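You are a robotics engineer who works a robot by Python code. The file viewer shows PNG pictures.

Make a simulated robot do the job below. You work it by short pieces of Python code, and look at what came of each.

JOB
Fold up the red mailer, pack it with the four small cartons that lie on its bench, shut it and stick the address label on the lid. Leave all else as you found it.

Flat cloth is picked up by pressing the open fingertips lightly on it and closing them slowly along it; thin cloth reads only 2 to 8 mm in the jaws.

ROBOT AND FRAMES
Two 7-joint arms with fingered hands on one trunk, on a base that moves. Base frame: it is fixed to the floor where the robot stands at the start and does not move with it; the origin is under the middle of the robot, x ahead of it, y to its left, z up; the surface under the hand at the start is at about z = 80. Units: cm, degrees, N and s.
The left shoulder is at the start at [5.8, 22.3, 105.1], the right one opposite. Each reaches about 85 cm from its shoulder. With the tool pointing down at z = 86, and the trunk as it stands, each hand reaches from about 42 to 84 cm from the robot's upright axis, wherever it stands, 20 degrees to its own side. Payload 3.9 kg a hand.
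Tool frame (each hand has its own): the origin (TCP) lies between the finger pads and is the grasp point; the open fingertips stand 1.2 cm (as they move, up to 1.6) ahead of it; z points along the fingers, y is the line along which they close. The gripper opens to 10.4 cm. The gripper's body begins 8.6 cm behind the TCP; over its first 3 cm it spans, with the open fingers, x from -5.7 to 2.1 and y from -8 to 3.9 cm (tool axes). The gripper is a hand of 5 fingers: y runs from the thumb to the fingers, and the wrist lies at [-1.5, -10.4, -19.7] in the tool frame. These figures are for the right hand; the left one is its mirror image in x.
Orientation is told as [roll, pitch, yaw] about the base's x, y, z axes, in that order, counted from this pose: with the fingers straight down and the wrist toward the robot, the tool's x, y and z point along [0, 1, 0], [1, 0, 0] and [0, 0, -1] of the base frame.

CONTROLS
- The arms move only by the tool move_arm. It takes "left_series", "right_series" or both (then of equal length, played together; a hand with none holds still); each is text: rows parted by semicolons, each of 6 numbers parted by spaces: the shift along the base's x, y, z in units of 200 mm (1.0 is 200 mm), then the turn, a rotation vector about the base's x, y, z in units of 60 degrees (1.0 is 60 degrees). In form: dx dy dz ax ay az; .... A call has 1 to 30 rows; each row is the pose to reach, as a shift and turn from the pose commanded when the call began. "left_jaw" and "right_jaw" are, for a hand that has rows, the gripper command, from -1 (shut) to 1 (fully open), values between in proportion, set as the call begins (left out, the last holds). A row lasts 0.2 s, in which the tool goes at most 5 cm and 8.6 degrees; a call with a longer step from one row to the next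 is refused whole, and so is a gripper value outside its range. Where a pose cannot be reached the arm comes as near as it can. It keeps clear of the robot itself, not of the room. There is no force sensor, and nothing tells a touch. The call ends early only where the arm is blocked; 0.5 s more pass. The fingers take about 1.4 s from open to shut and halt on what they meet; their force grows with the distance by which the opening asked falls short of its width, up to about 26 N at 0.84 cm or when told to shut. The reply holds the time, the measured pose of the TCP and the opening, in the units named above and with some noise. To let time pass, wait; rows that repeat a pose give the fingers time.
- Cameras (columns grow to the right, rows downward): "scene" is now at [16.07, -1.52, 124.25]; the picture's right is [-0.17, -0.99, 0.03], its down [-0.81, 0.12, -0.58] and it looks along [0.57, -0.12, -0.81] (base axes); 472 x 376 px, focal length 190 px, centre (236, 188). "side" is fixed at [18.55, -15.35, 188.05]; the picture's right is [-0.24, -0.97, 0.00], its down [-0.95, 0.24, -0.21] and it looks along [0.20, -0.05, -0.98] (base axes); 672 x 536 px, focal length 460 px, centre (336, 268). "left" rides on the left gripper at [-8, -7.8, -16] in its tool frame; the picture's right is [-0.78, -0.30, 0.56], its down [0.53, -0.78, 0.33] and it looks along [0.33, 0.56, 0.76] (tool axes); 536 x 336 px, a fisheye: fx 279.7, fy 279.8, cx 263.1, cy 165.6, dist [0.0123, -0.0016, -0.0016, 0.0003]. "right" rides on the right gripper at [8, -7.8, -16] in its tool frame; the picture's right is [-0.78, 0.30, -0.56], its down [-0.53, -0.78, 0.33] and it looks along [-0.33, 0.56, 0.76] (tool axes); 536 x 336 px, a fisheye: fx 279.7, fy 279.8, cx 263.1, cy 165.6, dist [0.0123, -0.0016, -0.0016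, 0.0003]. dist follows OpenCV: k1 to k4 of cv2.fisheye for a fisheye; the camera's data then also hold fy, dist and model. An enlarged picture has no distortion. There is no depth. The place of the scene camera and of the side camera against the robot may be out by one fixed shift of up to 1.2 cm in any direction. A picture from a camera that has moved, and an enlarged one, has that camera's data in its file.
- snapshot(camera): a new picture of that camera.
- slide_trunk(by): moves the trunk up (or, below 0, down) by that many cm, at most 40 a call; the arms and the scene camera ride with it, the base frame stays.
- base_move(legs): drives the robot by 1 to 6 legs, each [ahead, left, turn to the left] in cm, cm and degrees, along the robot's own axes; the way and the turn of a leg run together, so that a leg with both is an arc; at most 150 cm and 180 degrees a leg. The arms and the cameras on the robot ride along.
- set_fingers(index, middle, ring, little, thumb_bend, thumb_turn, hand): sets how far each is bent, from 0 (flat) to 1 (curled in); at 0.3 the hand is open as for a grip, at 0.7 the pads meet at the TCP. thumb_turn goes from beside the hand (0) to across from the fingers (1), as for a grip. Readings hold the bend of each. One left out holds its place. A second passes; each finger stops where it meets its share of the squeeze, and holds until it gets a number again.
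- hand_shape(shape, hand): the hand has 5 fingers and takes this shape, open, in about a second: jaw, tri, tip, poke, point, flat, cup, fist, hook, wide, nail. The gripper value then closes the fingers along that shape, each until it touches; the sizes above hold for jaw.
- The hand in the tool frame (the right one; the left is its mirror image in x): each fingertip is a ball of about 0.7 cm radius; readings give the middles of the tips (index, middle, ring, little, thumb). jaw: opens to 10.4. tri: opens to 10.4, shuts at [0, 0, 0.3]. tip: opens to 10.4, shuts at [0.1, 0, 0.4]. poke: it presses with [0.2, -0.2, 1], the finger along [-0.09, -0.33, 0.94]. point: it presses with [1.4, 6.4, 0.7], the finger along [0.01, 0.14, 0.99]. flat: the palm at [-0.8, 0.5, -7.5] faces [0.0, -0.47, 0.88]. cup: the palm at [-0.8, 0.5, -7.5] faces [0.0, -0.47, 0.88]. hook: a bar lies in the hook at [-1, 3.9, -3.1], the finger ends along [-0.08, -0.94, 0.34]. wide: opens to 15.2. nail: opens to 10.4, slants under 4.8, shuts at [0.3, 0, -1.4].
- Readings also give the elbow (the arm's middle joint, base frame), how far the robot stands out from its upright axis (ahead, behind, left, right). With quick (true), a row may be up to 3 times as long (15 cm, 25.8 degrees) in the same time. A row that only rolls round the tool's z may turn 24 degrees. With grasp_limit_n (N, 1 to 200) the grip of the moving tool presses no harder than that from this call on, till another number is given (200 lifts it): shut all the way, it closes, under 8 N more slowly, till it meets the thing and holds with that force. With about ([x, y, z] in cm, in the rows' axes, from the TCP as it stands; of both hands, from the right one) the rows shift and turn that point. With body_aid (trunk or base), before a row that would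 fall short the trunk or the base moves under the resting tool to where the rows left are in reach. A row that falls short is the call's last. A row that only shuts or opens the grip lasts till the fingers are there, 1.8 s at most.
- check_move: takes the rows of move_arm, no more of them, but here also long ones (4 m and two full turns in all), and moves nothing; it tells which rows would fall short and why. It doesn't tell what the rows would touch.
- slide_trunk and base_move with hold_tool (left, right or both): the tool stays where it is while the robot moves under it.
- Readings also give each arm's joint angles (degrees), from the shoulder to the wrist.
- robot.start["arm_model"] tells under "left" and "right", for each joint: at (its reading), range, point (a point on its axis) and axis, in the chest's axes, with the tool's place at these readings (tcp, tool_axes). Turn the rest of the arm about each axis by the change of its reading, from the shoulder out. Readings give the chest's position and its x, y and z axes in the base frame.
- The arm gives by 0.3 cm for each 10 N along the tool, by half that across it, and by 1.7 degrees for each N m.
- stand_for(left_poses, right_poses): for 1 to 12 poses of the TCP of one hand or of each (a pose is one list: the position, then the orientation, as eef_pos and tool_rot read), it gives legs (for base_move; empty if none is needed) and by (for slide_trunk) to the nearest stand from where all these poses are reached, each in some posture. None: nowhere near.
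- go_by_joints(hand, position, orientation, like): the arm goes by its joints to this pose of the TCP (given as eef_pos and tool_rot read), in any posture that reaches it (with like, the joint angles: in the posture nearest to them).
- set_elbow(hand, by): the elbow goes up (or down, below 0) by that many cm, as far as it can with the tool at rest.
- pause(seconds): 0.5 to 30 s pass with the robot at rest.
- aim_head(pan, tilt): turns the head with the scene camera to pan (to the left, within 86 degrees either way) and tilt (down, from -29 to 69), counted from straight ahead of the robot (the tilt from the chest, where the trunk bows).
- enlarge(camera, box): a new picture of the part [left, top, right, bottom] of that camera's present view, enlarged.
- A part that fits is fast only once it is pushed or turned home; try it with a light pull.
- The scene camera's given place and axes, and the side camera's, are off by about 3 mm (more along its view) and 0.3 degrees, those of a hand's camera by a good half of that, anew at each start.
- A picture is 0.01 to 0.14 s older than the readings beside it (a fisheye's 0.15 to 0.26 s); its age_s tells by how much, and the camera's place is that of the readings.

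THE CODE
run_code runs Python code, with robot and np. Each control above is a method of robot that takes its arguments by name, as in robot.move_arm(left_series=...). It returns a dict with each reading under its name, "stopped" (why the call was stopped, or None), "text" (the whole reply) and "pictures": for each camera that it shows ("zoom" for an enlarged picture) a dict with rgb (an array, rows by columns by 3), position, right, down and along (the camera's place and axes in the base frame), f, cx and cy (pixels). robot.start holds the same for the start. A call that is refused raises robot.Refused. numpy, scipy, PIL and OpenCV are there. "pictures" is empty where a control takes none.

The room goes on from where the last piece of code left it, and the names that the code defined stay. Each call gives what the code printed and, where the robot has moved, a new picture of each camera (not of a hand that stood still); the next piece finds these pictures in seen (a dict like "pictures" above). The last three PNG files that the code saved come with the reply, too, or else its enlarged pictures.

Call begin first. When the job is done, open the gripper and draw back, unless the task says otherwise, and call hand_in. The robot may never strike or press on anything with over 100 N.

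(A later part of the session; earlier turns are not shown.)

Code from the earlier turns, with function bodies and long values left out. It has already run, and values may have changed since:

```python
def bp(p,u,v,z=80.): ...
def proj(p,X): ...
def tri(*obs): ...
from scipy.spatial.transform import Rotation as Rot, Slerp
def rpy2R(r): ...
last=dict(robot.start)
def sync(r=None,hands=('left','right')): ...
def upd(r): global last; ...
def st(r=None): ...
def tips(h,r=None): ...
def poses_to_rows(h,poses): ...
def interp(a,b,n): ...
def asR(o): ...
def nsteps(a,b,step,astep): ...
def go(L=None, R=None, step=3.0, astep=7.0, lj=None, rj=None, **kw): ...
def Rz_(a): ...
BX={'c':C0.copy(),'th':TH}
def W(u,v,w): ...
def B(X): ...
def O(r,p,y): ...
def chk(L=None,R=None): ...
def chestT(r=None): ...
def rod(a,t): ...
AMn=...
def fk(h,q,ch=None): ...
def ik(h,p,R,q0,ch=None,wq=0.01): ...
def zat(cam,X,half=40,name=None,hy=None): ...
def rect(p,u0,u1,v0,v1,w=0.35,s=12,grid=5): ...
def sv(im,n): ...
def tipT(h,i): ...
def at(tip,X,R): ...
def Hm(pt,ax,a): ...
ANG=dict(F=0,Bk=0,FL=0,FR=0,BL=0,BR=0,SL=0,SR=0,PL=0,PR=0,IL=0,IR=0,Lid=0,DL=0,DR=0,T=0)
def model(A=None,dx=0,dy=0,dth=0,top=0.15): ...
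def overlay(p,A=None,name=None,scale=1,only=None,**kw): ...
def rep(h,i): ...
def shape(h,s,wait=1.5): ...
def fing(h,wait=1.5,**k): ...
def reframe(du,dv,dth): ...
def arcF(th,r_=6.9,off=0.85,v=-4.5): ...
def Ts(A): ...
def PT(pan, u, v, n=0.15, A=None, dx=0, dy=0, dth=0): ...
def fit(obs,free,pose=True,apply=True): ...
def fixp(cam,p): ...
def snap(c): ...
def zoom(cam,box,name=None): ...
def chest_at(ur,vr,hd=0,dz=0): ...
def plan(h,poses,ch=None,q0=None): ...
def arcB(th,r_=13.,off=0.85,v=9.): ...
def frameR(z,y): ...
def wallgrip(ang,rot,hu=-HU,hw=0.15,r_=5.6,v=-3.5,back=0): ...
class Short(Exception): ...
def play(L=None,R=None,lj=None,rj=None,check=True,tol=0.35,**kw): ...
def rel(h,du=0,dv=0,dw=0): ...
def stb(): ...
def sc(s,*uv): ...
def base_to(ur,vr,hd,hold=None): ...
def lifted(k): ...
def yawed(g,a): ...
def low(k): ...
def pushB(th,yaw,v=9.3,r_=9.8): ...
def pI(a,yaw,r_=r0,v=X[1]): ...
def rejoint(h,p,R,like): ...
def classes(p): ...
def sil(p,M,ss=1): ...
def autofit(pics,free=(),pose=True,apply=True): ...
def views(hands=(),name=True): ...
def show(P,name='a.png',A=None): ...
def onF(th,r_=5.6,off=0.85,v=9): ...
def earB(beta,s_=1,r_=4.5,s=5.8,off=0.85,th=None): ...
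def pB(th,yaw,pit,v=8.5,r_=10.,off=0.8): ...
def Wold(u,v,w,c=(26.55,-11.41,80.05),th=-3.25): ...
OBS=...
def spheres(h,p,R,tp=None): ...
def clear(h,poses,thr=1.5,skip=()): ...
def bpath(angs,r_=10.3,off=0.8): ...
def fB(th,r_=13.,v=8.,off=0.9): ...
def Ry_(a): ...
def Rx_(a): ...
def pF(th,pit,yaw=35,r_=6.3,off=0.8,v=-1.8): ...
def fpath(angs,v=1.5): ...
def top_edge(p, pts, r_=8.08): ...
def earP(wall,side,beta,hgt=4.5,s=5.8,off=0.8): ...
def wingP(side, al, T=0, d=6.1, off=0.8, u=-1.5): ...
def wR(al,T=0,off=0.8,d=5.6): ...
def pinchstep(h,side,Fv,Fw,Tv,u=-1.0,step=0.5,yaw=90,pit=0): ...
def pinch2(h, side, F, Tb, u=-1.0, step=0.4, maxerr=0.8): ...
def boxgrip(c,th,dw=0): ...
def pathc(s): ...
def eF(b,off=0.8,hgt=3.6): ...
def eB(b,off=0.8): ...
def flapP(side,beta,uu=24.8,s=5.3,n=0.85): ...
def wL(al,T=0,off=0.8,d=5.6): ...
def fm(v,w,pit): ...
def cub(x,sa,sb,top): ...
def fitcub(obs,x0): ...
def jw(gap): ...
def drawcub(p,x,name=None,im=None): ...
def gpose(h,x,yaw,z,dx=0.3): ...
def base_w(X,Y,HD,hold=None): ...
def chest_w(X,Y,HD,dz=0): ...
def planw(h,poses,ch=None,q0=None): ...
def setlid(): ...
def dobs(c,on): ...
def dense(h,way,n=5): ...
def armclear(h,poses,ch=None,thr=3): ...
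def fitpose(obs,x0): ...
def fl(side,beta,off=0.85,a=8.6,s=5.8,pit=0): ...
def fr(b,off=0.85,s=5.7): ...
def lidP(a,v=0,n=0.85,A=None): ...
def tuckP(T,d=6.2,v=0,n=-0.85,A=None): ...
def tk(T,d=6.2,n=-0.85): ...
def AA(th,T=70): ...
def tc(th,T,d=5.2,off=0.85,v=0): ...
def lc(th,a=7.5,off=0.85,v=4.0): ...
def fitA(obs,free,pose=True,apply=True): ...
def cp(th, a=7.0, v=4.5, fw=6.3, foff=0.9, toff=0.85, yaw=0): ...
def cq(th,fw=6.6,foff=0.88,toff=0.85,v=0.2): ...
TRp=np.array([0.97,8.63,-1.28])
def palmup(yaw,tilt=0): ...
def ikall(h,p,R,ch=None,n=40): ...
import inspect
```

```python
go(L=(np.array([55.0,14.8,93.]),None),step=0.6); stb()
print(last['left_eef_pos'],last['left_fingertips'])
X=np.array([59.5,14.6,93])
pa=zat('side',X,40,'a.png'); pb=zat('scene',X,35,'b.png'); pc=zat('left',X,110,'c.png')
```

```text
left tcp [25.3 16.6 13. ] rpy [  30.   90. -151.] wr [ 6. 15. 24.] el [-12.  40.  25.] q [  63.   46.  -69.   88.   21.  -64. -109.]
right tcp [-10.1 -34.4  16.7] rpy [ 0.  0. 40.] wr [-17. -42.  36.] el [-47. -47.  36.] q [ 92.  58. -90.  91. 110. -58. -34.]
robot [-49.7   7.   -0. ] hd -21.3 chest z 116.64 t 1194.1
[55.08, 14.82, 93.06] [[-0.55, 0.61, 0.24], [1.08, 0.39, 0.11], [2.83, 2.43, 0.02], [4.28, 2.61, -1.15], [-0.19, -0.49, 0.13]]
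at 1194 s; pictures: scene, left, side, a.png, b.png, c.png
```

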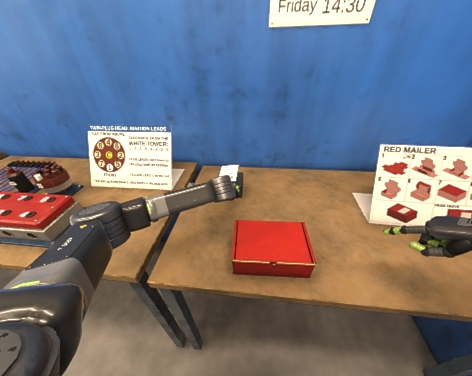

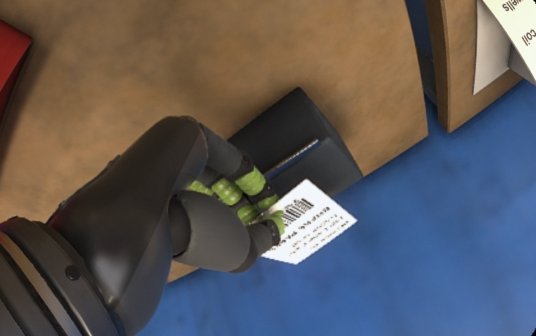

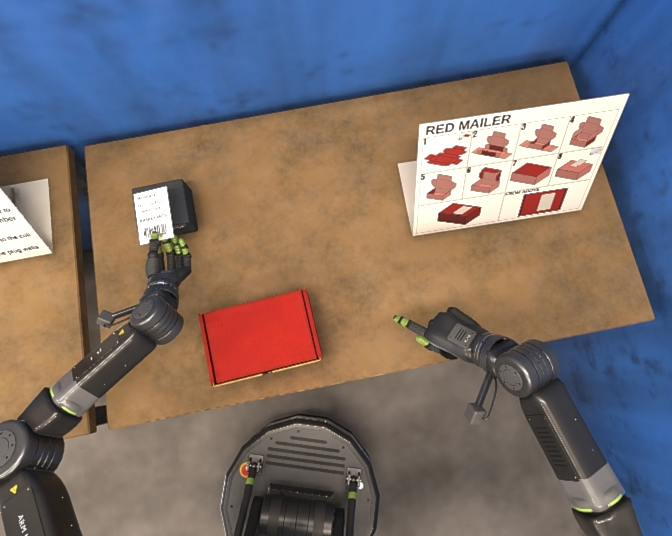

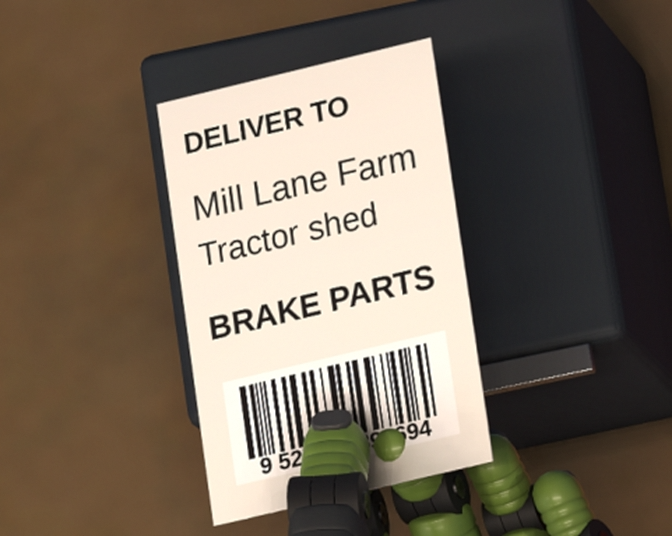

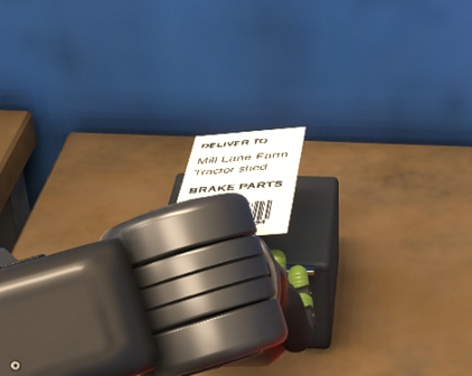

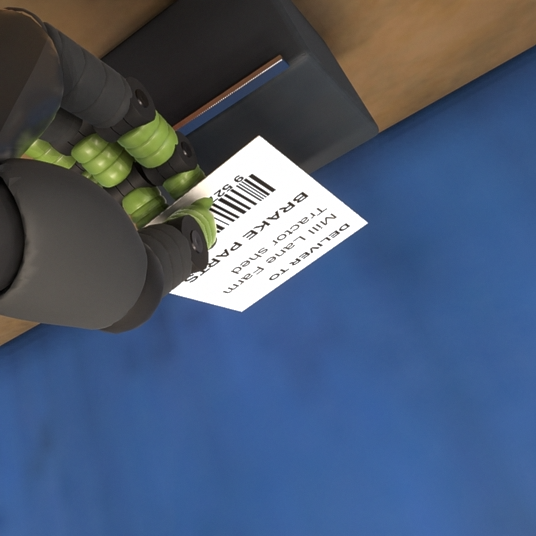

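```python
from scipy.optimize import least_squares
LL_,LW_=11.46,7.67
def labpts(c,Rm,l=LL_,w=LW_):
    return {k:c+Rm@np.array([a*l/2,b*w/2,0]) for k,(a,b) in dict(FL=(1,1),FR=(1,-1),NR=(-1,-1),NL=(-1,1)).items()}
def fitlab(obs,c0,r0=(0,0,0),free_size=False):
    def f(x):
        P=labpts(x[:3],Rot.from_euler('xyz',x[3:6],degrees=True).as_matrix(),*(x[6:8] if free_size else (LL_,LW_)))
        out=[]
        for p,k,uv in obs:
            d=np.linalg.norm(P[k]-np.array(p['position']))
            out+=list((proj(p,P[k])[0]-np.array(uv))*d/p['f'])
        return np.array(out)
    s=least_squares(f,np.r_[c0,r0,[LL_,LW_] if free_size else []]); print(s.x.round(2),'res',s.fun.round(2)); return s.x
obs=[(pa,'FL',(157,104)),(pa,'FR',(431,38)),(pa,'NR',(493,460)),(pa,'NL',(214,525)),(pb,'FL',(196,136)),(pb,'FR',(305,127)),(pb,'NR',(289,234)),(pc,'NL',(259,136)),(pc,'FL',(368,223)),(pc,'FR',(243,312))]
x=fitlab(obs,[60,14.6,93]); x2=fitlab(obs[7:]+obs[:4],[60,14.6,93]); x3=fitlab(obs[7:],[60,14.6,93]); x4=fitlab(obs,[60,14.6,93],free_size=True)
Rt=rpy2R(last['left_tool_rot']); pt=np.array(last['left_eef_pos'])
for x_ in (x,x2,x3):
    print({k:(Rt.T@(v-pt)).round(2) for k,v in labpts(x_[:3],Rot.from_euler('xyz',x_[3:6],degrees=True).as_matrix()).items()})
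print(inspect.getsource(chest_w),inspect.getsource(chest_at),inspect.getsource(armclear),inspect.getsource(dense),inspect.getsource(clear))
```

```text
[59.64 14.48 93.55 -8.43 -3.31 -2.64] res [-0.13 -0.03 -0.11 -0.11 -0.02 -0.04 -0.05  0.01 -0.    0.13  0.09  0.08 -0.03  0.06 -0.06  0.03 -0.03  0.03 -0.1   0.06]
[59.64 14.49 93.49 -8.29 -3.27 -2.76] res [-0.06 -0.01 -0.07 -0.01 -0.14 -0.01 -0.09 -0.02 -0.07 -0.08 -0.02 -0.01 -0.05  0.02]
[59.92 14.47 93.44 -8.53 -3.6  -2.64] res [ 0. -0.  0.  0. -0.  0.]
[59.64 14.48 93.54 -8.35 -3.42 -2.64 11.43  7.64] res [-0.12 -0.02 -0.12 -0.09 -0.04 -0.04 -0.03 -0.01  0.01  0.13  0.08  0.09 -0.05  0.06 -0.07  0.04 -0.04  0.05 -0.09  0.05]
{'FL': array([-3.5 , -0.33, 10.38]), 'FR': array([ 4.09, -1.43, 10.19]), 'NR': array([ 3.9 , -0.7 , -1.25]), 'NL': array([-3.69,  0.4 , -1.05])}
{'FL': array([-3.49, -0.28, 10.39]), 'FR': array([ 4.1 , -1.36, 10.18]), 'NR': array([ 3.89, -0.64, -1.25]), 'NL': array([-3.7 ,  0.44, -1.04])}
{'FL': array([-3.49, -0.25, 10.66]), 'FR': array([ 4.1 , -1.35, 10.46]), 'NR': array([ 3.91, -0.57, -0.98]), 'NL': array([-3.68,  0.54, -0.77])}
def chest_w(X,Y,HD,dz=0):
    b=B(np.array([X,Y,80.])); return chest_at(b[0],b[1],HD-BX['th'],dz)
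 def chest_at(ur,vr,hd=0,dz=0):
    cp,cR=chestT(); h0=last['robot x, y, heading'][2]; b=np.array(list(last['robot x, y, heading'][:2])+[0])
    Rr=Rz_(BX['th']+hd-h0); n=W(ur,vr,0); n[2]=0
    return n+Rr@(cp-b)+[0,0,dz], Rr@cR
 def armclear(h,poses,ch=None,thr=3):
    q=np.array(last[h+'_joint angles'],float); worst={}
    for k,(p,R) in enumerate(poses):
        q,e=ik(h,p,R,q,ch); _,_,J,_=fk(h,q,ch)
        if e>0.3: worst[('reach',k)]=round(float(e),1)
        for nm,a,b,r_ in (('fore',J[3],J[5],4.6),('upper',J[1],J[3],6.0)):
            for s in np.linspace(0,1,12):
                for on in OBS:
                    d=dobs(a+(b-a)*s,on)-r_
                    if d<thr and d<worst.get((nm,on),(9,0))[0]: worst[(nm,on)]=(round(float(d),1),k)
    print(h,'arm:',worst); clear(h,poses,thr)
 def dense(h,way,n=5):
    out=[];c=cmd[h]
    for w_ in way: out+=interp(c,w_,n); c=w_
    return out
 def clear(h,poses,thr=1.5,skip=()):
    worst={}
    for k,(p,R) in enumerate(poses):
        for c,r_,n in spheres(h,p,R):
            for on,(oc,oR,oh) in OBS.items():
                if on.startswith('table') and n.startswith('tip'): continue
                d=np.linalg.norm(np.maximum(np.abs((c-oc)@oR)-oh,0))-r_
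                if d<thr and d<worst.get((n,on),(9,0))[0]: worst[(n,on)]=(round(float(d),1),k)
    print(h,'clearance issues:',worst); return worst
at 1194 s; pictures: none, as the robot has not moved
```

```python
def lab_in_tool(x_):
    Rt=rpy2R(last['left_tool_rot']); pt=np.array(last['left_eef_pos'])
    return Rt.T@(x_[:3]-pt), Rt.T@Rot.from_euler('xyz',x_[3:6],degrees=True).as_matrix()
LC,LR=lab_in_tool((x+x2+x3)/3); print(LC,LR)
def place_pose(tilt,ufar=0.25+LL_/2,wfar=8.45,v=0,yaw=None):
    yaw=BX['th'] if yaw is None else yaw
    Rl=Rz_(yaw)@Rot.from_euler('y',tilt,degrees=True).as_matrix()
    c=W(ufar,v,wfar)-Rl@np.array([LL_/2,0,0]); Rt=Rl@LR.T
    return c-Rt@LC,Rt
for t in (14,18,22): print(t,B(place_pose(t)[0]))
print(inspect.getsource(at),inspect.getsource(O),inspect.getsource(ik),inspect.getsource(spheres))
print(TRp, OBS.keys()); print(AMn['left']['rng'],AMn['right']['rng'])
```

```text
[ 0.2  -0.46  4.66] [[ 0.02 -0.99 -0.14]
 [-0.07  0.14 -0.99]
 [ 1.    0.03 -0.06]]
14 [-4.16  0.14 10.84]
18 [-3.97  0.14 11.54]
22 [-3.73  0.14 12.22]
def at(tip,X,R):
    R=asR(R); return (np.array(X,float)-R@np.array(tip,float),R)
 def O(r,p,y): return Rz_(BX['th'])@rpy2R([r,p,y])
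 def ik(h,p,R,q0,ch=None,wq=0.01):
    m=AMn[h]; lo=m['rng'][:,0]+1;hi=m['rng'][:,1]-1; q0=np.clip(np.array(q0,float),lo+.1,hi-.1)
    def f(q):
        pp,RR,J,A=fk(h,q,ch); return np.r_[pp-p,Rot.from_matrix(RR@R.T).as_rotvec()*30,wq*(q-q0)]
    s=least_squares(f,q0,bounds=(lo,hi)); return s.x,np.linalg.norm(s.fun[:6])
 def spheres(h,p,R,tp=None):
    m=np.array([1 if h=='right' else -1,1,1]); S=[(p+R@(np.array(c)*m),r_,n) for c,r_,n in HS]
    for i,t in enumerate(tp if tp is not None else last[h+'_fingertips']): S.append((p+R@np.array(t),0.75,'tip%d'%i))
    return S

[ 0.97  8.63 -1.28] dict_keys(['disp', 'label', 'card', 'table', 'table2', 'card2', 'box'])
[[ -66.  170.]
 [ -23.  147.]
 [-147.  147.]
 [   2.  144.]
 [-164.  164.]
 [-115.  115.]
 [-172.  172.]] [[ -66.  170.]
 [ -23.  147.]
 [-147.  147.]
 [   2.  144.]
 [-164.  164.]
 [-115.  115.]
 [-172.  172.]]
at 1194 s; pictures: none, as the robot has not moved
```

```python
PLp,PLR=place_pose(18)
def Rpress(yaw,lean):
    R=O(0,0,yaw); return R@Rot.from_euler('x',lean,degrees=True).as_matrix()
print(Rpress(80,20))
def mg(h,q): m=AMn[h]['rng']; return np.min(np.r_[q-m[:,0],m[:,1]-q])
res=[]
qL0=np.array(last['left_joint angles']); qR0=np.array(last['right_joint angles'])
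for ur in (-50,-56,-62):
  for vr in (-10,0,10):
    for hd in (-21,0,15):
      for dz in (0,-8):
        ch=chest_at(ur,vr,hd,dz)
        q,e=ik('left',PLp,PLR,qL0,ch); q2,e2=ik('left',PLp+[-6,0,6],PLR,q,ch)
        pr=at(TRp,W(5,0,9.3),Rpress(75,15)); q3,e3=ik('right',pr[0],pr[1],qR0,ch)
        if max(e,e2,e3)<0.3: res.append((min(mg('left',q),mg('left',q2),mg('right',q3)),ur,vr,hd,dz,q.round(0),q2.round(0),q3.round(0),B(fk('left',q,ch)[2][3]).round(0)))
for r_ in sorted(res,key=lambda t:-t[0])[:15]: print(*r_)
```

```text
[[-0.98  0.17 -0.06]
 [ 0.18  0.92 -0.34]
 [ 0.   -0.34 -0.94]]
16.682399279780995 -62 -10 15 0 [  72.    5.  -78.   82.   38.  -85. -126.] [  75.    9.  -74.   99.   42.  -98. -120.] [ 90.  20. -95.  43. 106. -67. -40.] [-36.  21.  25.]
11.709605673098533 -62 0 15 0 [  72.  -11.  -78.   69.   34.  -87. -124.] [  74.   -8.  -75.   87.   37. -101. -118.] [ 90.  34. -94.  53. 107. -68. -44.] [-35.  22.  25.]
10.63063434316389 -62 -10 15 -8 [  80.    4.  -73.   84.   45.  -92. -128.] [  83.    7.  -69.   98.   50. -104. -122.] [ 97.  20. -94.  43. 108. -74. -38.] [-35.  21.  21.]
10.001680129029367 -56 -10 15 0 [  70.   10.  -79.   97.   37.  -92. -119.] [  73.   12.  -75.  112.   43. -105. -112.] [ 92.  30. -97.  68. 101. -62. -24.] [-31.  24.  24.]
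8.327655404959401 -62 0 15 -8 [  80.  -12.  -74.   71.   40.  -94. -125.] [  83.  -10.  -69.   86.   44. -107. -119.] [ 98.  34. -93.  53. 108. -76. -42.] [-33.  22.  22.]
6.224368038024664 -56 0 15 0 [  70.   -7.  -80.   85.   34.  -95. -115.] [  72.   -6.  -77.  100.   38. -109. -110.] [ 92.  44. -96.  76. 102. -64. -31.] [-29.  25.  24.]
4.364222625318135 -56 -10 15 -8 [  79.    9.  -75.   99.   46.  -99. -119.] [  83.   10.  -69.  111.   53. -111. -113.] [100.  30. -95.  68. 105. -70. -23.] [-30.  24.  21.]
3.942960008330118 -56 -10 0 0 [  68.   27.  -77.  110.   37.  -98. -110.] [  71.   27.  -72.  124.   44. -111. -103.] [ 90.   3. -95.  42. 106. -67. -39.] [-26.  26.  24.]
2.5348049424461863 -50 -10 15 0 [  68.   13.  -81.  110.   36.  -99. -111.] [  71.   13.  -76.  124.   43. -112. -105.] [ 93.  36. -99.  86.  95. -60. -11.] [-26.  26.  23.]
1.0000000000000213 -50 10 15 0 [  66.  -22.  -83.   81.   30. -102. -108.] [  76.  -22.  -84.   94.   42. -111.  -96.] [ 91.  64. -96.  94. 101. -64. -33.] [-24.  26.  23.]
1.0000000000000142 -50 -10 0 0 [  66.   28.  -78.  122.   36. -105. -103.] [  76.   27.  -80.  134.   50. -114.  -89.] [ 92.  13. -98.  68. 101. -62. -23.] [-21.  26.  23.]
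1.0000000000000142 -50 -10 0 -8 [  76.   27.  -73.  124.   49. -111. -102.] [  92.   26.  -76.  133.   68. -114.  -86.] [100.  13. -95.  68. 106. -69. -22.] [-19.  26.  20.]
1.0000000000000142 -50 -10 15 -8 [  78.   12.  -76.  112.   47. -105. -111.] [  85.   12.  -72.  123.   59. -114. -101.] [101.  36. -96.  86. 101. -68. -11.] [-25.  25.  20.]
1.0000000000000142 -50 0 -21 0 [  67.   32.  -80.  125.   40. -114.  -82.] [  89.   26.  -92.  134.   64. -114.  -60.] [ 90.  -7. -94.  44. 107. -70. -48.] [-10.  25.  24.]
1.0000000000000142 -50 0 -21 -8 [  86.   32.  -83.  127.   59. -114.  -76.] [ 103.   26.  -86.  133.   80. -114.  -61.] [ 97.  -7. -92.  44. 110. -76. -46.] [-7. 25. 25.]
at 1194 s; pictures: none, as the robot has not moved
```

```python
res=[]
for ur in (-54,-58,-62):
  for vr in (-20,-14,-8):
    for hd in (10,18,26):
      for dz in (0,8):
        ch=chest_at(ur,vr,hd,dz)
        q,e=ik('left',PLp,PLR,qL0,ch); q2,e2=ik('left',PLp+[-6,0,6],PLR,q,ch)
        pr=at(TRp,W(5,0,9.0),Rpress(70,8)); q3,e3=ik('right',pr[0],pr[1],qR0,ch)
        if max(e,e2,e3)<0.3: res.append((round(min(mg('left',q),mg('left',q2),mg('right',q3)),1),ur,vr,hd,dz,q.round(0),q2.round(0),q3.round(0),B(fk('left',q,ch)[2][3]).round(0)))
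for r_ in sorted(res,key=lambda t:-t[0])[:15]: print(*r_)
```

```text
31.3 -62 -20 18 8 [  66.   14.  -80.   79.   36.  -71. -134.] [  68.   21.  -78.  100.   38.  -84. -128.] [ 80.  12. -95.  36. 105. -51. -34.] [-41.  17.  30.]
30.5 -58 -20 26 8 [  65.    9.  -83.   82.   35.  -72. -134.] [  68.   16.  -80.  102.   38.  -84. -128.] [ 82.  33. -99.  67.  93. -44. -11.] [-41.  17.  30.]
28.1 -58 -20 18 8 [  64.   19.  -82.   90.   34.  -75. -128.] [  67.   25.  -79.  109.   37.  -87. -123.] [ 82.  19. -98.  55.  98. -47. -20.] [-39.  19.  30.]
27.3 -54 -20 26 8 [  64.   14.  -84.   93.   33.  -76. -129.] [  67.   20.  -82.  111.   36.  -88. -124.] [ 82.  36. -99.  79.  84. -44.   0.] [-39.  19.  29.]
27.2 -62 -14 18 8 [  65.    6.  -81.   76.   33.  -74. -130.] [  68.   12.  -79.   97.   35.  -88. -124.] [ 81.  23. -95.  49. 104. -50. -33.] [-39.  19.  30.]
26.2 -62 -20 26 0 [  73.    4.  -77.   76.   42.  -77. -140.] [  76.   11.  -74.   95.   46.  -89. -134.] [ 89.  31. -96.  59. 101. -54. -19.] [-42.  15.  26.]
26.1 -62 -20 26 8 [  66.    3.  -81.   70.   37.  -68. -140.] [  69.   12.  -79.   92.   38.  -81. -133.] [ 81.  28. -97.  53. 101. -47. -24.] [-43.  14.  30.]
25.9 -58 -20 10 8 [  63.   29.  -80.   98.   33.  -77. -123.] [  65.   34.  -78.  116.   37.  -89. -118.] [ 81.   4. -96.  40. 102. -50. -30.] [-37.  21.  30.]
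24.7 -54 -20 18 8 [  63.   23.  -83.  100.   32.  -78. -124.] [  66.   28.  -80.  118.   36.  -90. -119.] [  82.   24. -100.   69.   90.  -45.   -7.] [-37.  21.  29.]
24.5 -62 -14 10 8 [  65.   16.  -80.   84.   33.  -77. -124.] [  67.   22.  -78.  104.   36.  -90. -119.] [ 80.   6. -92.  29. 107. -55. -45.] [-37.  21.  30.]
24.0 -58 -14 26 8 [  65.    1.  -84.   79.   32.  -76. -130.] [  67.    7.  -81.   99.   35.  -89. -124.] [ 82.  42. -99.  75.  93. -44. -14.] [-39.  19.  29.]
23.7 -62 -20 18 0 [  72.   15.  -76.   85.   42.  -80. -135.] [  76.   21.  -73.  102.   46.  -91. -129.] [ 88.  16. -95.  45. 104. -56. -27.] [-40.  18.  26.]
23.2 -58 -14 18 8 [  64.   10.  -83.   87.   32.  -79. -125.] [  66.   16.  -80.  106.   35.  -92. -119.] [ 82.  29. -98.  64.  97. -46. -21.] [-37.  21.  29.]
23.1 -58 -20 26 0 [  72.   10.  -79.   88.   42.  -80. -134.] [  76.   15.  -75.  105.   46.  -92. -129.] [ 90.  36. -98.  73.  95. -52.  -8.] [-40.  18.  25.]
22.1 -54 -14 26 8 [  63.    5.  -85.   90.   31.  -80. -125.] [  66.   10.  -83.  109.   34.  -93. -119.] [ 81.  46. -98.  86.  84. -44.  -3.] [-37.  21.  28.]
at 1194 s; pictures: none, as the robot has not moved
```

```python
upd(robot.slide_trunk(by=8)); sync(); stb()
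upd(robot.aim_head(pan=-86,tilt=45)); p_=snap('scene'); sv(p_,'a.png') if False else None
from PIL import Image
Image.fromarray(np.asarray(p_['rgb']).astype('uint8')).resize((944,752)).save('a.png')
upd(robot.aim_head(pan=-15,tilt=42))
```

```text
left tcp [25.2 16.4 20.9] rpy [  17.   90. -164.] wr [ 6. 15. 31.] el [-12.  40.  33.] q [  59.   43.  -65.   84.   20.  -63. -112.]
right tcp [-10.1 -34.5  24.8] rpy [ 0.  0. 40.] wr [-17. -42.  44.] el [-46. -44.  36.] q [ 63.  50. -49.  87.  91. -76. -32.]
robot [-49.7   7.   -0. ] hd -21.3 chest z 124.95 t 1195.6
at 1200 s; pictures: scene, right, left, side, a.png
```

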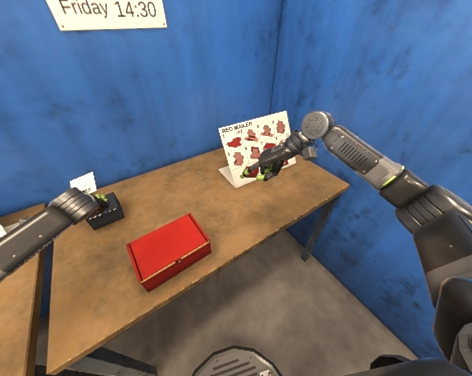

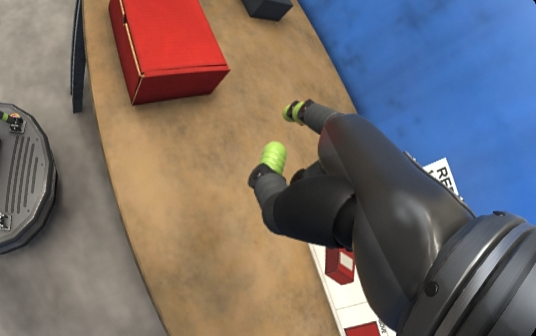

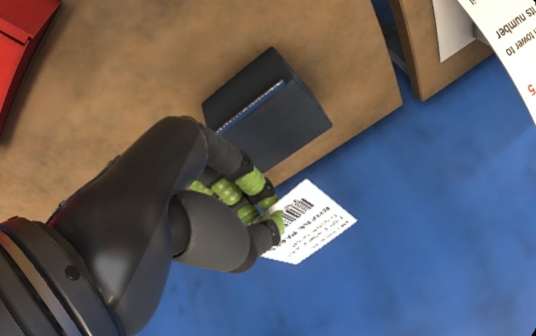

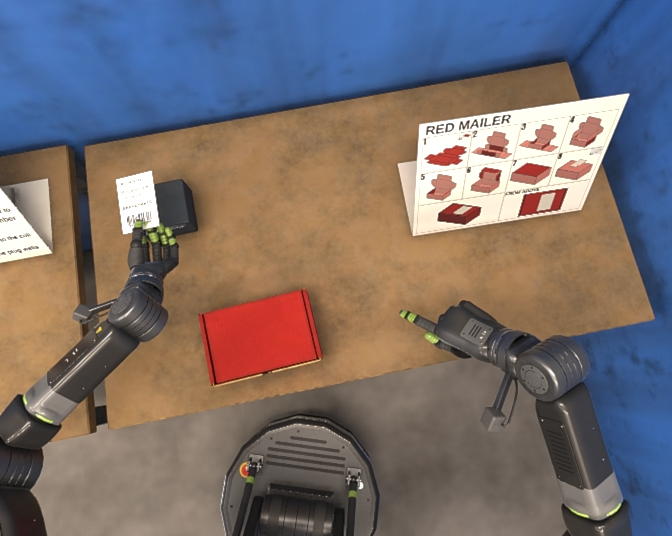

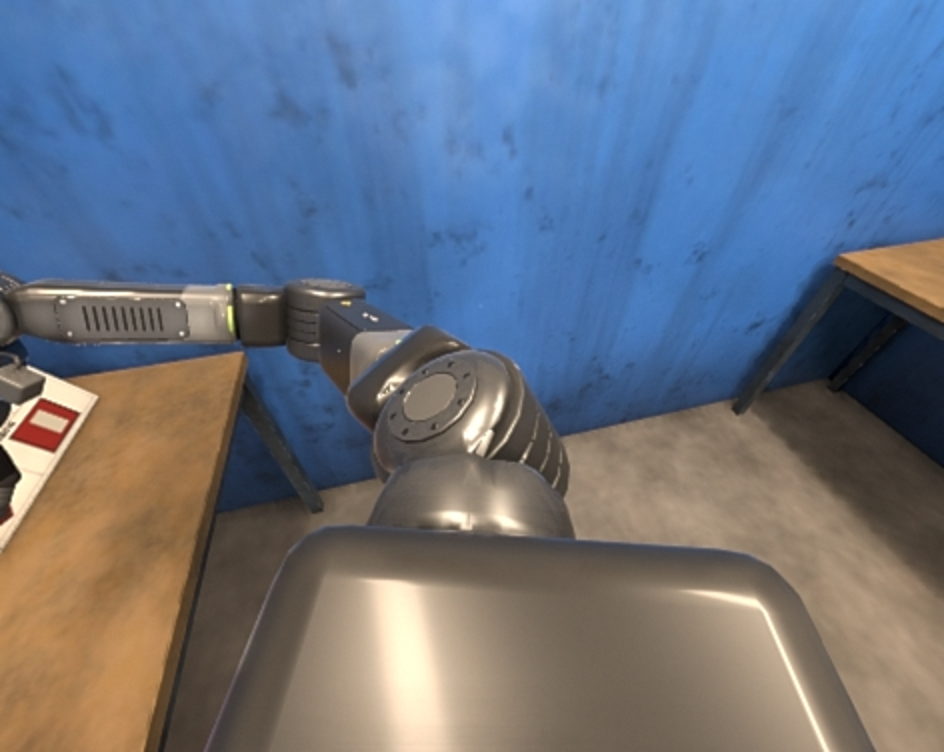

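```python
print(bp(p_,738/2,413/2,0),bp(p_,836/2,257/2,80),bp(p_,848/2,272/2,80),bp(p_,940/2,310/2,80),bp(p_,600/2,430/2,0),bp(p_,318/2,510/2,0),bp(p_,243/2,352/2,80))
```

```text
[-185.8   -76.72    0.  ] [-186.03  -83.32   80.  ] [-179.96  -74.23   80.  ] [-184.92  -49.64   80.  ] [-114.79  -87.88    0.  ] [ 14.03 -86.48   0.  ] [ 10.91 -90.37  80.  ]
at 1200 s; pictures: none, as the robot has not moved
```

```python
base_to(-58,-11,22)
base_to(-58,-19,22)
upd(robot.aim_head(pan=-3,tilt=45))
```

```text
[]
left tcp [-9.5 46.9 20.9] rpy [ -21.   90. -159.] wr [-23.  33.  31.] el [-53.  38.  33.] q [  59.   44.  -65.   84.   20.  -63. -112.]
right tcp [ -0.4 -14.4  24.7] rpy [-0.  0. 83.] wr [ -0. -25.  44.] el [-20. -46.  36.] q [ 63.  50. -49.  87.  91. -76. -33.]
robot [-57.6 -11.1  -0. ] hd 22.3 chest z 124.98 t 1203.6
[]
left tcp [-9.8 38.9 21. ] rpy [ -28.   90. -166.] wr [-24.  25.  32.] el [-53.  30.  32.] q [  59.   44.  -65.   84.   20.  -63. -112.]
right tcp [ -0.7 -22.6  24.8] rpy [-0.  0. 83.] wr [ -1. -33.  44.] el [-21. -54.  36.] q [ 63.  50. -49.  87.  91. -76. -33.]
robot [-58.6 -18.8  -0. ] hd 22.1 chest z 125.03 t 1205.1
at 1206 s; pictures: scene, right, left, side
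```

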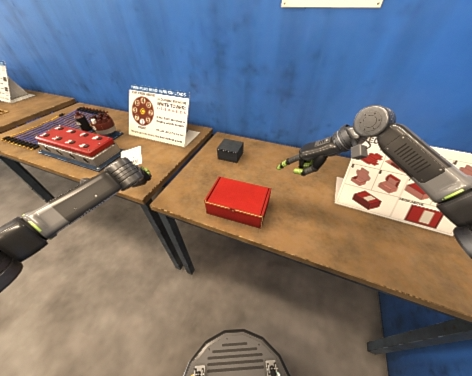

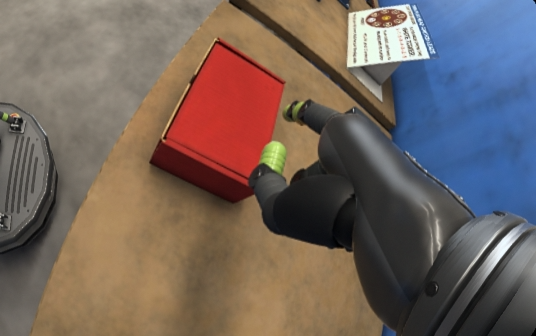

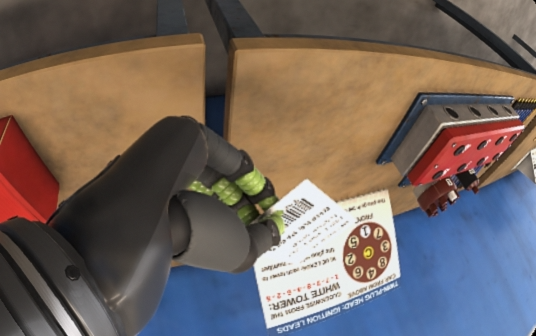

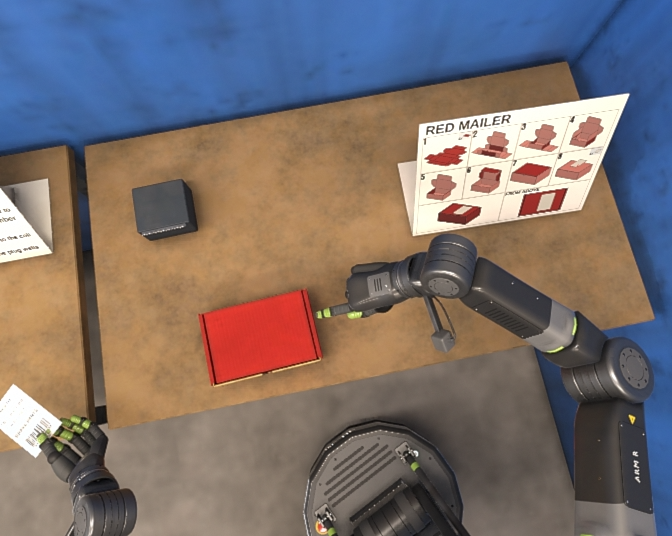

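```python
ANG.update(Bk=91,Lid=91,T=90)
pa=zat('side',W(0,0,8.3),80,'a.png'); pr_=zat('right',W(0,0,8.3),100,'b.png')
print(ANG)
way=[(PLp+[-2,8,9],PLR),(PLp+[0,0,6],PLR)]
D=dense('left',way,6); planw('left',D); armclear('left',D)
pc=zat('side',np.array([60,-62,93]),60,'c.png')
```

```text
{'F': 86, 'Bk': 91, 'FL': 90, 'FR': 90, 'BL': 90, 'BR': 90, 'SL': 90, 'SR': 90, 'PL': 90, 'PR': 90, 'IL': 90, 'IR': 90, 'Lid': 91, 'DL': np.float64(88.2), 'DR': np.float64(89.0), 'T': 90}
tcp [ 21.  32. 101.] err 0.0 [  60.   42.  -67.   89.   24.  -66. -117.] wr [  6.  20. 112.] el [-23.  29. 113.] sh [-36.   1. 125.]
tcp [ 21.  27. 101.] err 0.0 [  61.   41.  -69.   93.   27.  -69. -121.] wr [  6.  17. 113.] el [-22.  28. 113.] sh [-36.   1. 125.]
tcp [ 22.  22. 101.] err 0.0 [  63.   38.  -70.   96.   31.  -72. -126.] wr [  6.  13. 114.] el [-20.  28. 113.] sh [-36.   1. 125.]
tcp [ 22.  17. 101.] err 0.0 [  65.   34.  -72.   97.   35.  -75. -130.] wr [  7.  10. 115.] el [-18.  27. 113.] sh [-36.   1. 125.]
tcp [ 23.  12. 101.] err 0.0 [  66.   30.  -73.   96.   40.  -77. -135.] wr [  8.   7. 116.] el [-16.  25. 113.] sh [-36.   1. 125.]
tcp [ 24.   7. 101.] err 0.0 [  68.   25.  -74.   95.   44.  -79. -140.] wr [  9.   3. 117.] el [-14.  23. 114.] sh [-36.   1. 125.]
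tcp [ 24.   5. 100.] err 0.0 [  68.   23.  -74.   94.   43.  -79. -138.] wr [  9.   2. 117.] el [-13.  22. 114.] sh [-36.   1. 125.]
tcp [ 24.   4. 100.] err 0.0 [  68.   21.  -75.   92.   42.  -79. -137.] wr [ 10.   1. 116.] el [-12.  21. 113.] sh [-36.   1. 125.]
tcp [25.  3. 99.] err 0.0 [  67.   18.  -76.   91.   41.  -80. -136.] wr [ 10.  -1. 116.] el [-12.  20. 113.] sh [-36.   1. 125.]
tcp [25.  1. 99.] err 0.0 [  67.   16.  -76.   90.   40.  -80. -136.] wr [ 10.  -2. 115.] el [-11.  19. 113.] sh [-36.   1. 125.]
tcp [25. -0. 98.] err 0.0 [  67.   14.  -77.   88.   39.  -80. -135.] wr [ 11.  -3. 115.] el [-11.  18. 112.] sh [-36.   1. 125.]
tcp [26. -1. 98.] err 0.0 [  66.   12.  -77.   87.   38.  -79. -134.] wr [ 11.  -5. 114.] el [-10.  17. 112.] sh [-36.   1. 125.]
left arm: {}
left clearance issues: {}
at 1206 s; pictures: a.png, b.png, c.png
```

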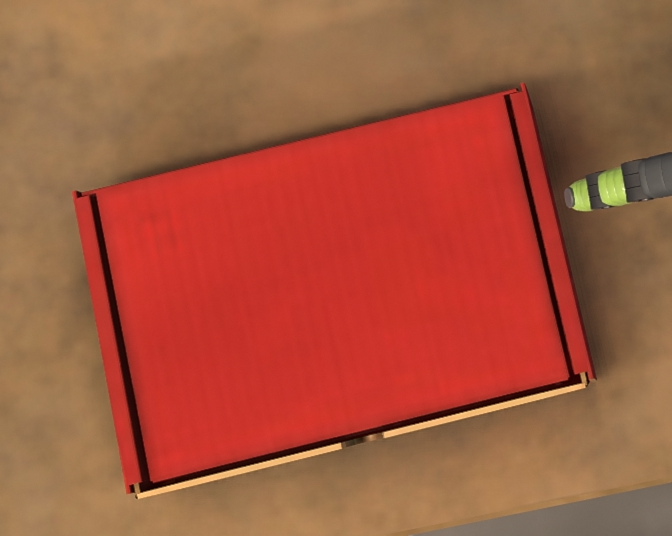

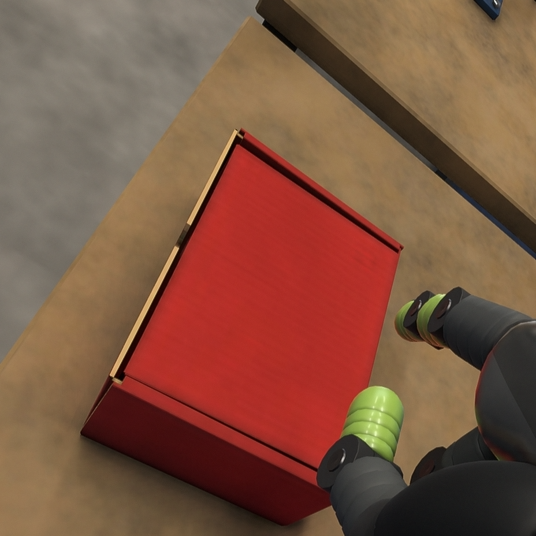

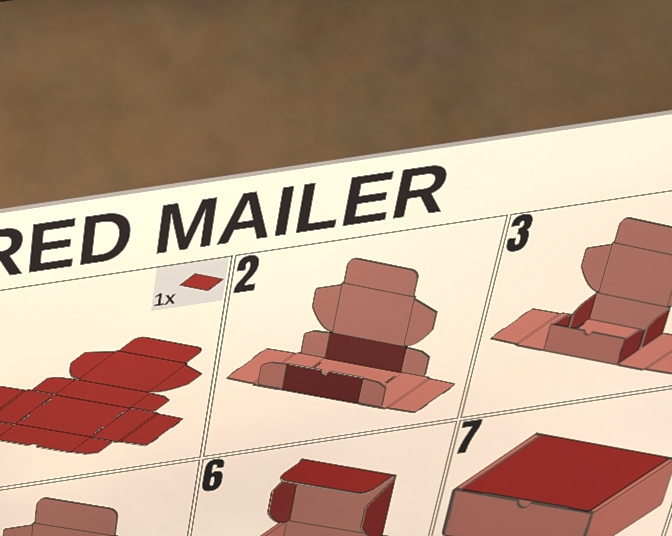

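```python
lidc={'BL':(97,195),'BR':(504,95),'FR':(568,378),'FL':(152,484)}
for k,uv in lidc.items(): print(k,B(bp(pa,*uv,80.05+(8.45 if k[0]=='B' else 7.95))).round(2))
print(B(tri((pa,152,484),(pr_,238,144))[0]) if isinstance(tri((pa,152,484),(pr_,238,144)),tuple) else B(tri((pa,152,484),(pr_,238,144))))
zoom('side',[405,150,605,245],'a.png'); zoom('side',[500,150,600,230],'b.png')
```

```text
BL [ 7.1  10.72  8.45]
BR [  7.27 -10.9    8.45]
FR [ -7.66 -10.86   7.95]
FL [-7.85 10.71  7.95]
[-7.68 10.63  8.25]
at 1206 s; pictures: a.png, b.png
```

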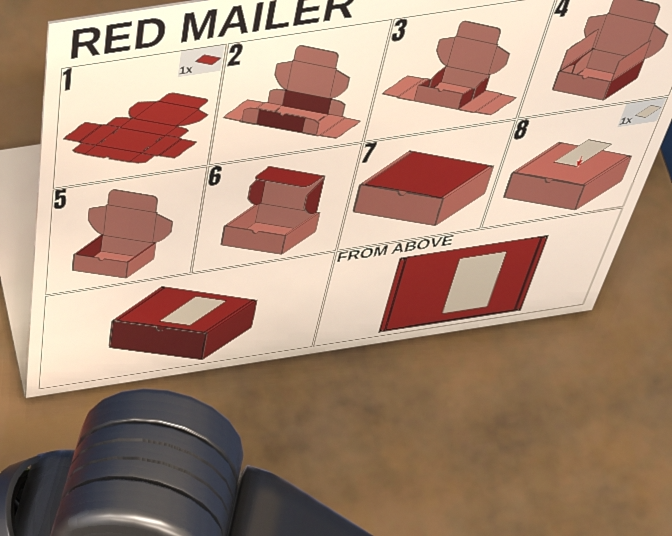

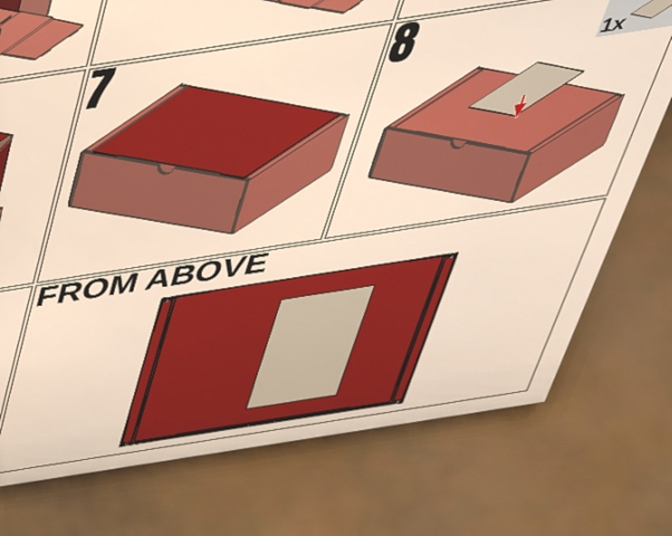

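```python
import cv2
z1=zoom('side',[512,182,574,224],'a.png'); z2=zoom('side',[432,196,490,232],'b.png')
print(np.asarray(z1['rgb']).shape)
```

```text
(536, 672, 3)
at 1206 s; pictures: a.png, b.png
```

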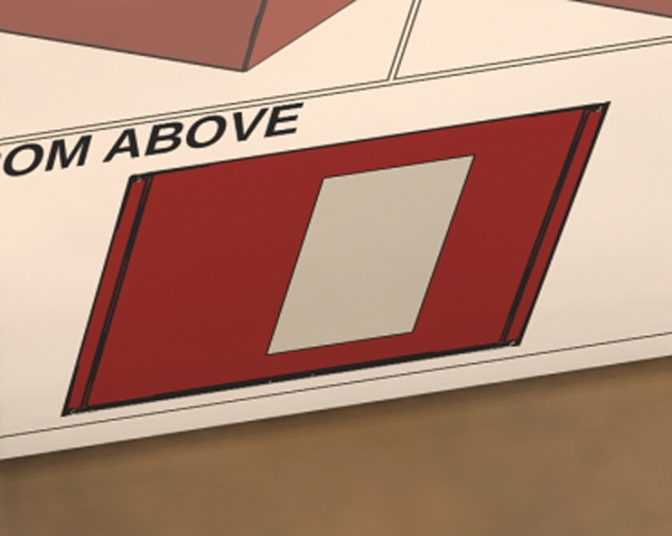

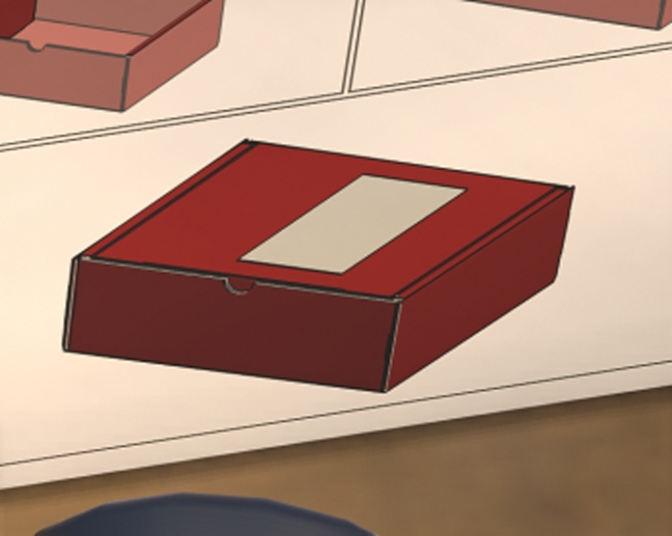

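```python
dst=np.float32([[7.85,12.05],[7.85,-12.05],[-7.85,-12.05],[-7.85,12.05]])
for src,lab in (([(131,176),(610,102),(520,345),(62,416)],[(323,179),(474,155),(413,332),(267,354)]),([(246,139),(574,186),(401,299),(74,258)],[(364,174),(467,189),(343,273),(240,260)])):
    Hh=cv2.getPerspectiveTransform(np.float32(src),dst); q=cv2.perspectiveTransform(np.float32([lab]),Hh)[0]; print(q.round(2),q.mean(0))
for uv in [(74,191),(524,84),(596,378),(127,493)]: print(B(bp(pa,*uv,88.5)).round(2))
```

```text
[[ 5.7   1.84]
 [ 5.74 -5.8 ]
 [-5.74 -5.84]
 [-5.7   1.81]] [ 0. -2.]
[[ 5.88  2.01]
 [ 5.83 -5.66]
 [-5.64 -5.83]
 [-5.66  1.8 ]] [ 0.1  -1.92]
[ 7.59 11.84  8.45]
[  7.6  -12.05   8.45]
[ -8.01 -12.26   8.45]
[-8.   11.89  8.45]
at 1206 s; pictures: none, as the robot has not moved
```

```python
PLp,PLR=place_pose(18,ufar=5.5,wfar=8.4,v=-2.15,yaw=-0.45); print(B(PLp))
go(L=[(PLp+[-2,8,9],PLR),(PLp+[0,0,7],PLR)],step=2,astep=4); stb()
X=W(0,-2,17)
pa=zat('side',X,60,'a.png'); pb=zat('right',X+[-3,0,0],120,'b.png'); pc=zat('left',X,110,'c.png')
```

```text
[-4.45 -2.03 11.49]
left tcp [-4.3 -2.1 18.4] rpy [-22.  66. 159.] wr [-19.  -6.  35.] el [-39.  17.  32.] q [  67.   10.  -78.   88.   38.  -82. -131.]
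right tcp [ -0.8 -22.4  24.8] rpy [-0.  0. 83.] wr [ -1. -33.  44.] el [-21. -54.  36.] q [ 63.  50. -49.  87.  91. -76. -33.]
robot [-58.6 -18.8  -0. ] hd 22.1 chest z 124.94 t 1211.2
at 1211 s; pictures: scene, left, side, a.png, b.png, c.png
```

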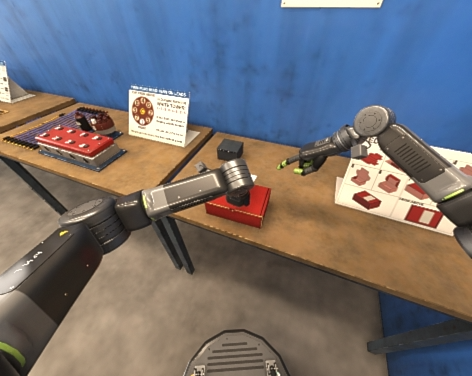

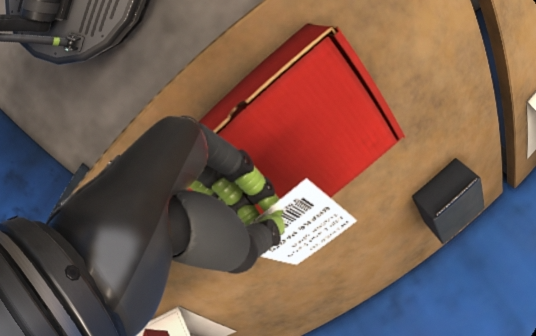

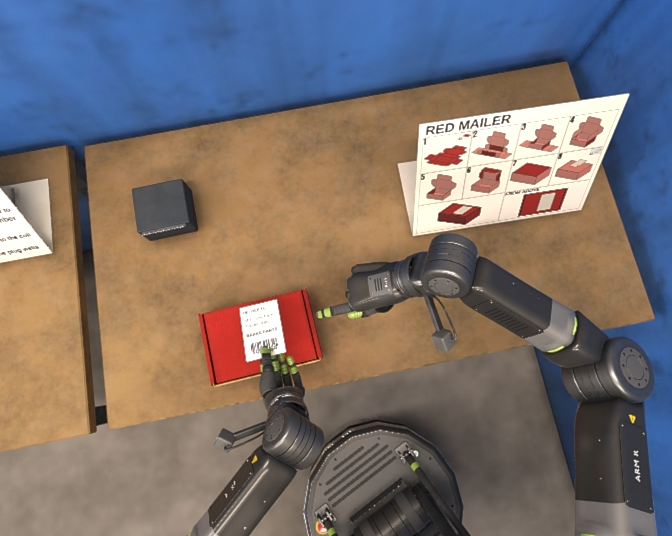

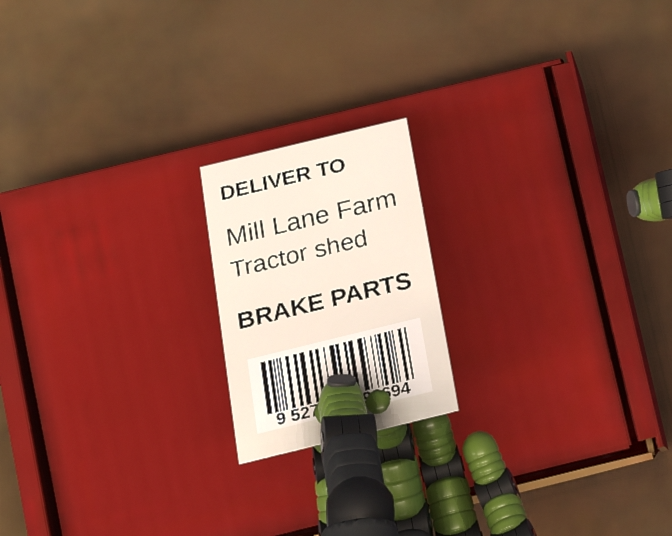

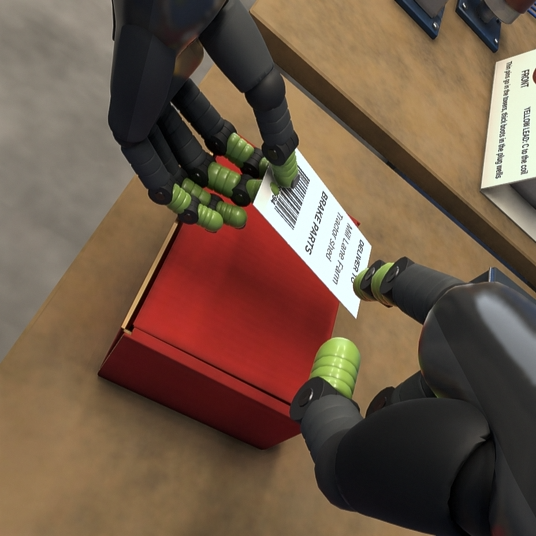

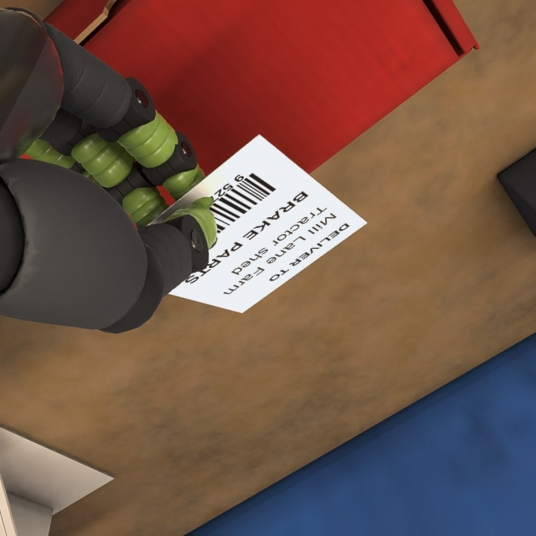

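```python
obs=[(pa,'FL',(200,167)),(pa,'FR',(407,118)),(pa,'NR',(458,411)),(pa,'NL',(239,464)),(pc,'NL',(260,134)),(pc,'FL',(367,223)),(pc,'FR',(242,313)),(pb,'NR',(253,204)),(pb,'FR',(357,318))]
x=fitlab(obs,X,(0,18,0)); print(B(x[:3]), lab_in_tool(x))
PLp,PLR=place_pose(22,ufar=5.5,wfar=8.4,v=-2.15,yaw=-0.45); print(B(PLp))
go(L=(PLp+[0,0,2.2],PLR),step=1,astep=2); stb()
fing('left',wait=0.5,ring=0.69,little=0.69)
X=W(0,-2,12.5)
pa=zat('side',X,60,'a.png'); pb=zat('right',X+[-3,0,0],90,'b.png'); pc=zat('left',X,110,'c.png')
```

```text
[29.55 -3.55 97.43 -1.02 18.78 -0.46] res [-0.13  0.01 -0.12 -0.09 -0.03 -0.1  -0.1   0.   -0.09  0.06 -0.05 -0.03 -0.08  0.11 -0.13 -0.08 -0.1   0.09]
[ 0.01 -2.03 17.38] (array([-0.  , -0.69,  4.36]), array([[ 0.02, -0.99, -0.17],
       [-0.06,  0.16, -0.98],
       [ 1.  ,  0.03, -0.05]]))
[-4.21 -2.03 12.17]
left tcp [-4.2 -2.  14.2] rpy [-18.  63. 162.] wr [-18.  -6.  32.] el [-39.  16.  31.] q [  65.    8.  -79.   82.   39.  -80. -134.]
right tcp [ -0.9 -22.5  24.7] rpy [-0.  0. 83.] wr [ -1. -33.  44.] el [-21. -54.  36.] q [ 63.  50. -49.  87.  91. -76. -32.]
robot [-58.6 -18.8  -0. ] hd 22.1 chest z 124.94 t 1212.6
left [0.71, 0.72, 0.66, 0.67, 0.69, 1.0] [[-0.55, 0.61, 0.24], [1.08, 0.39, 0.11], [2.79, 1.23, 0.08], [4.35, 1.26, -1.11], [-0.19, -0.49, 0.13]]
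at 1214 s; pictures: scene, left, side, a.png, b.png, c.png
```

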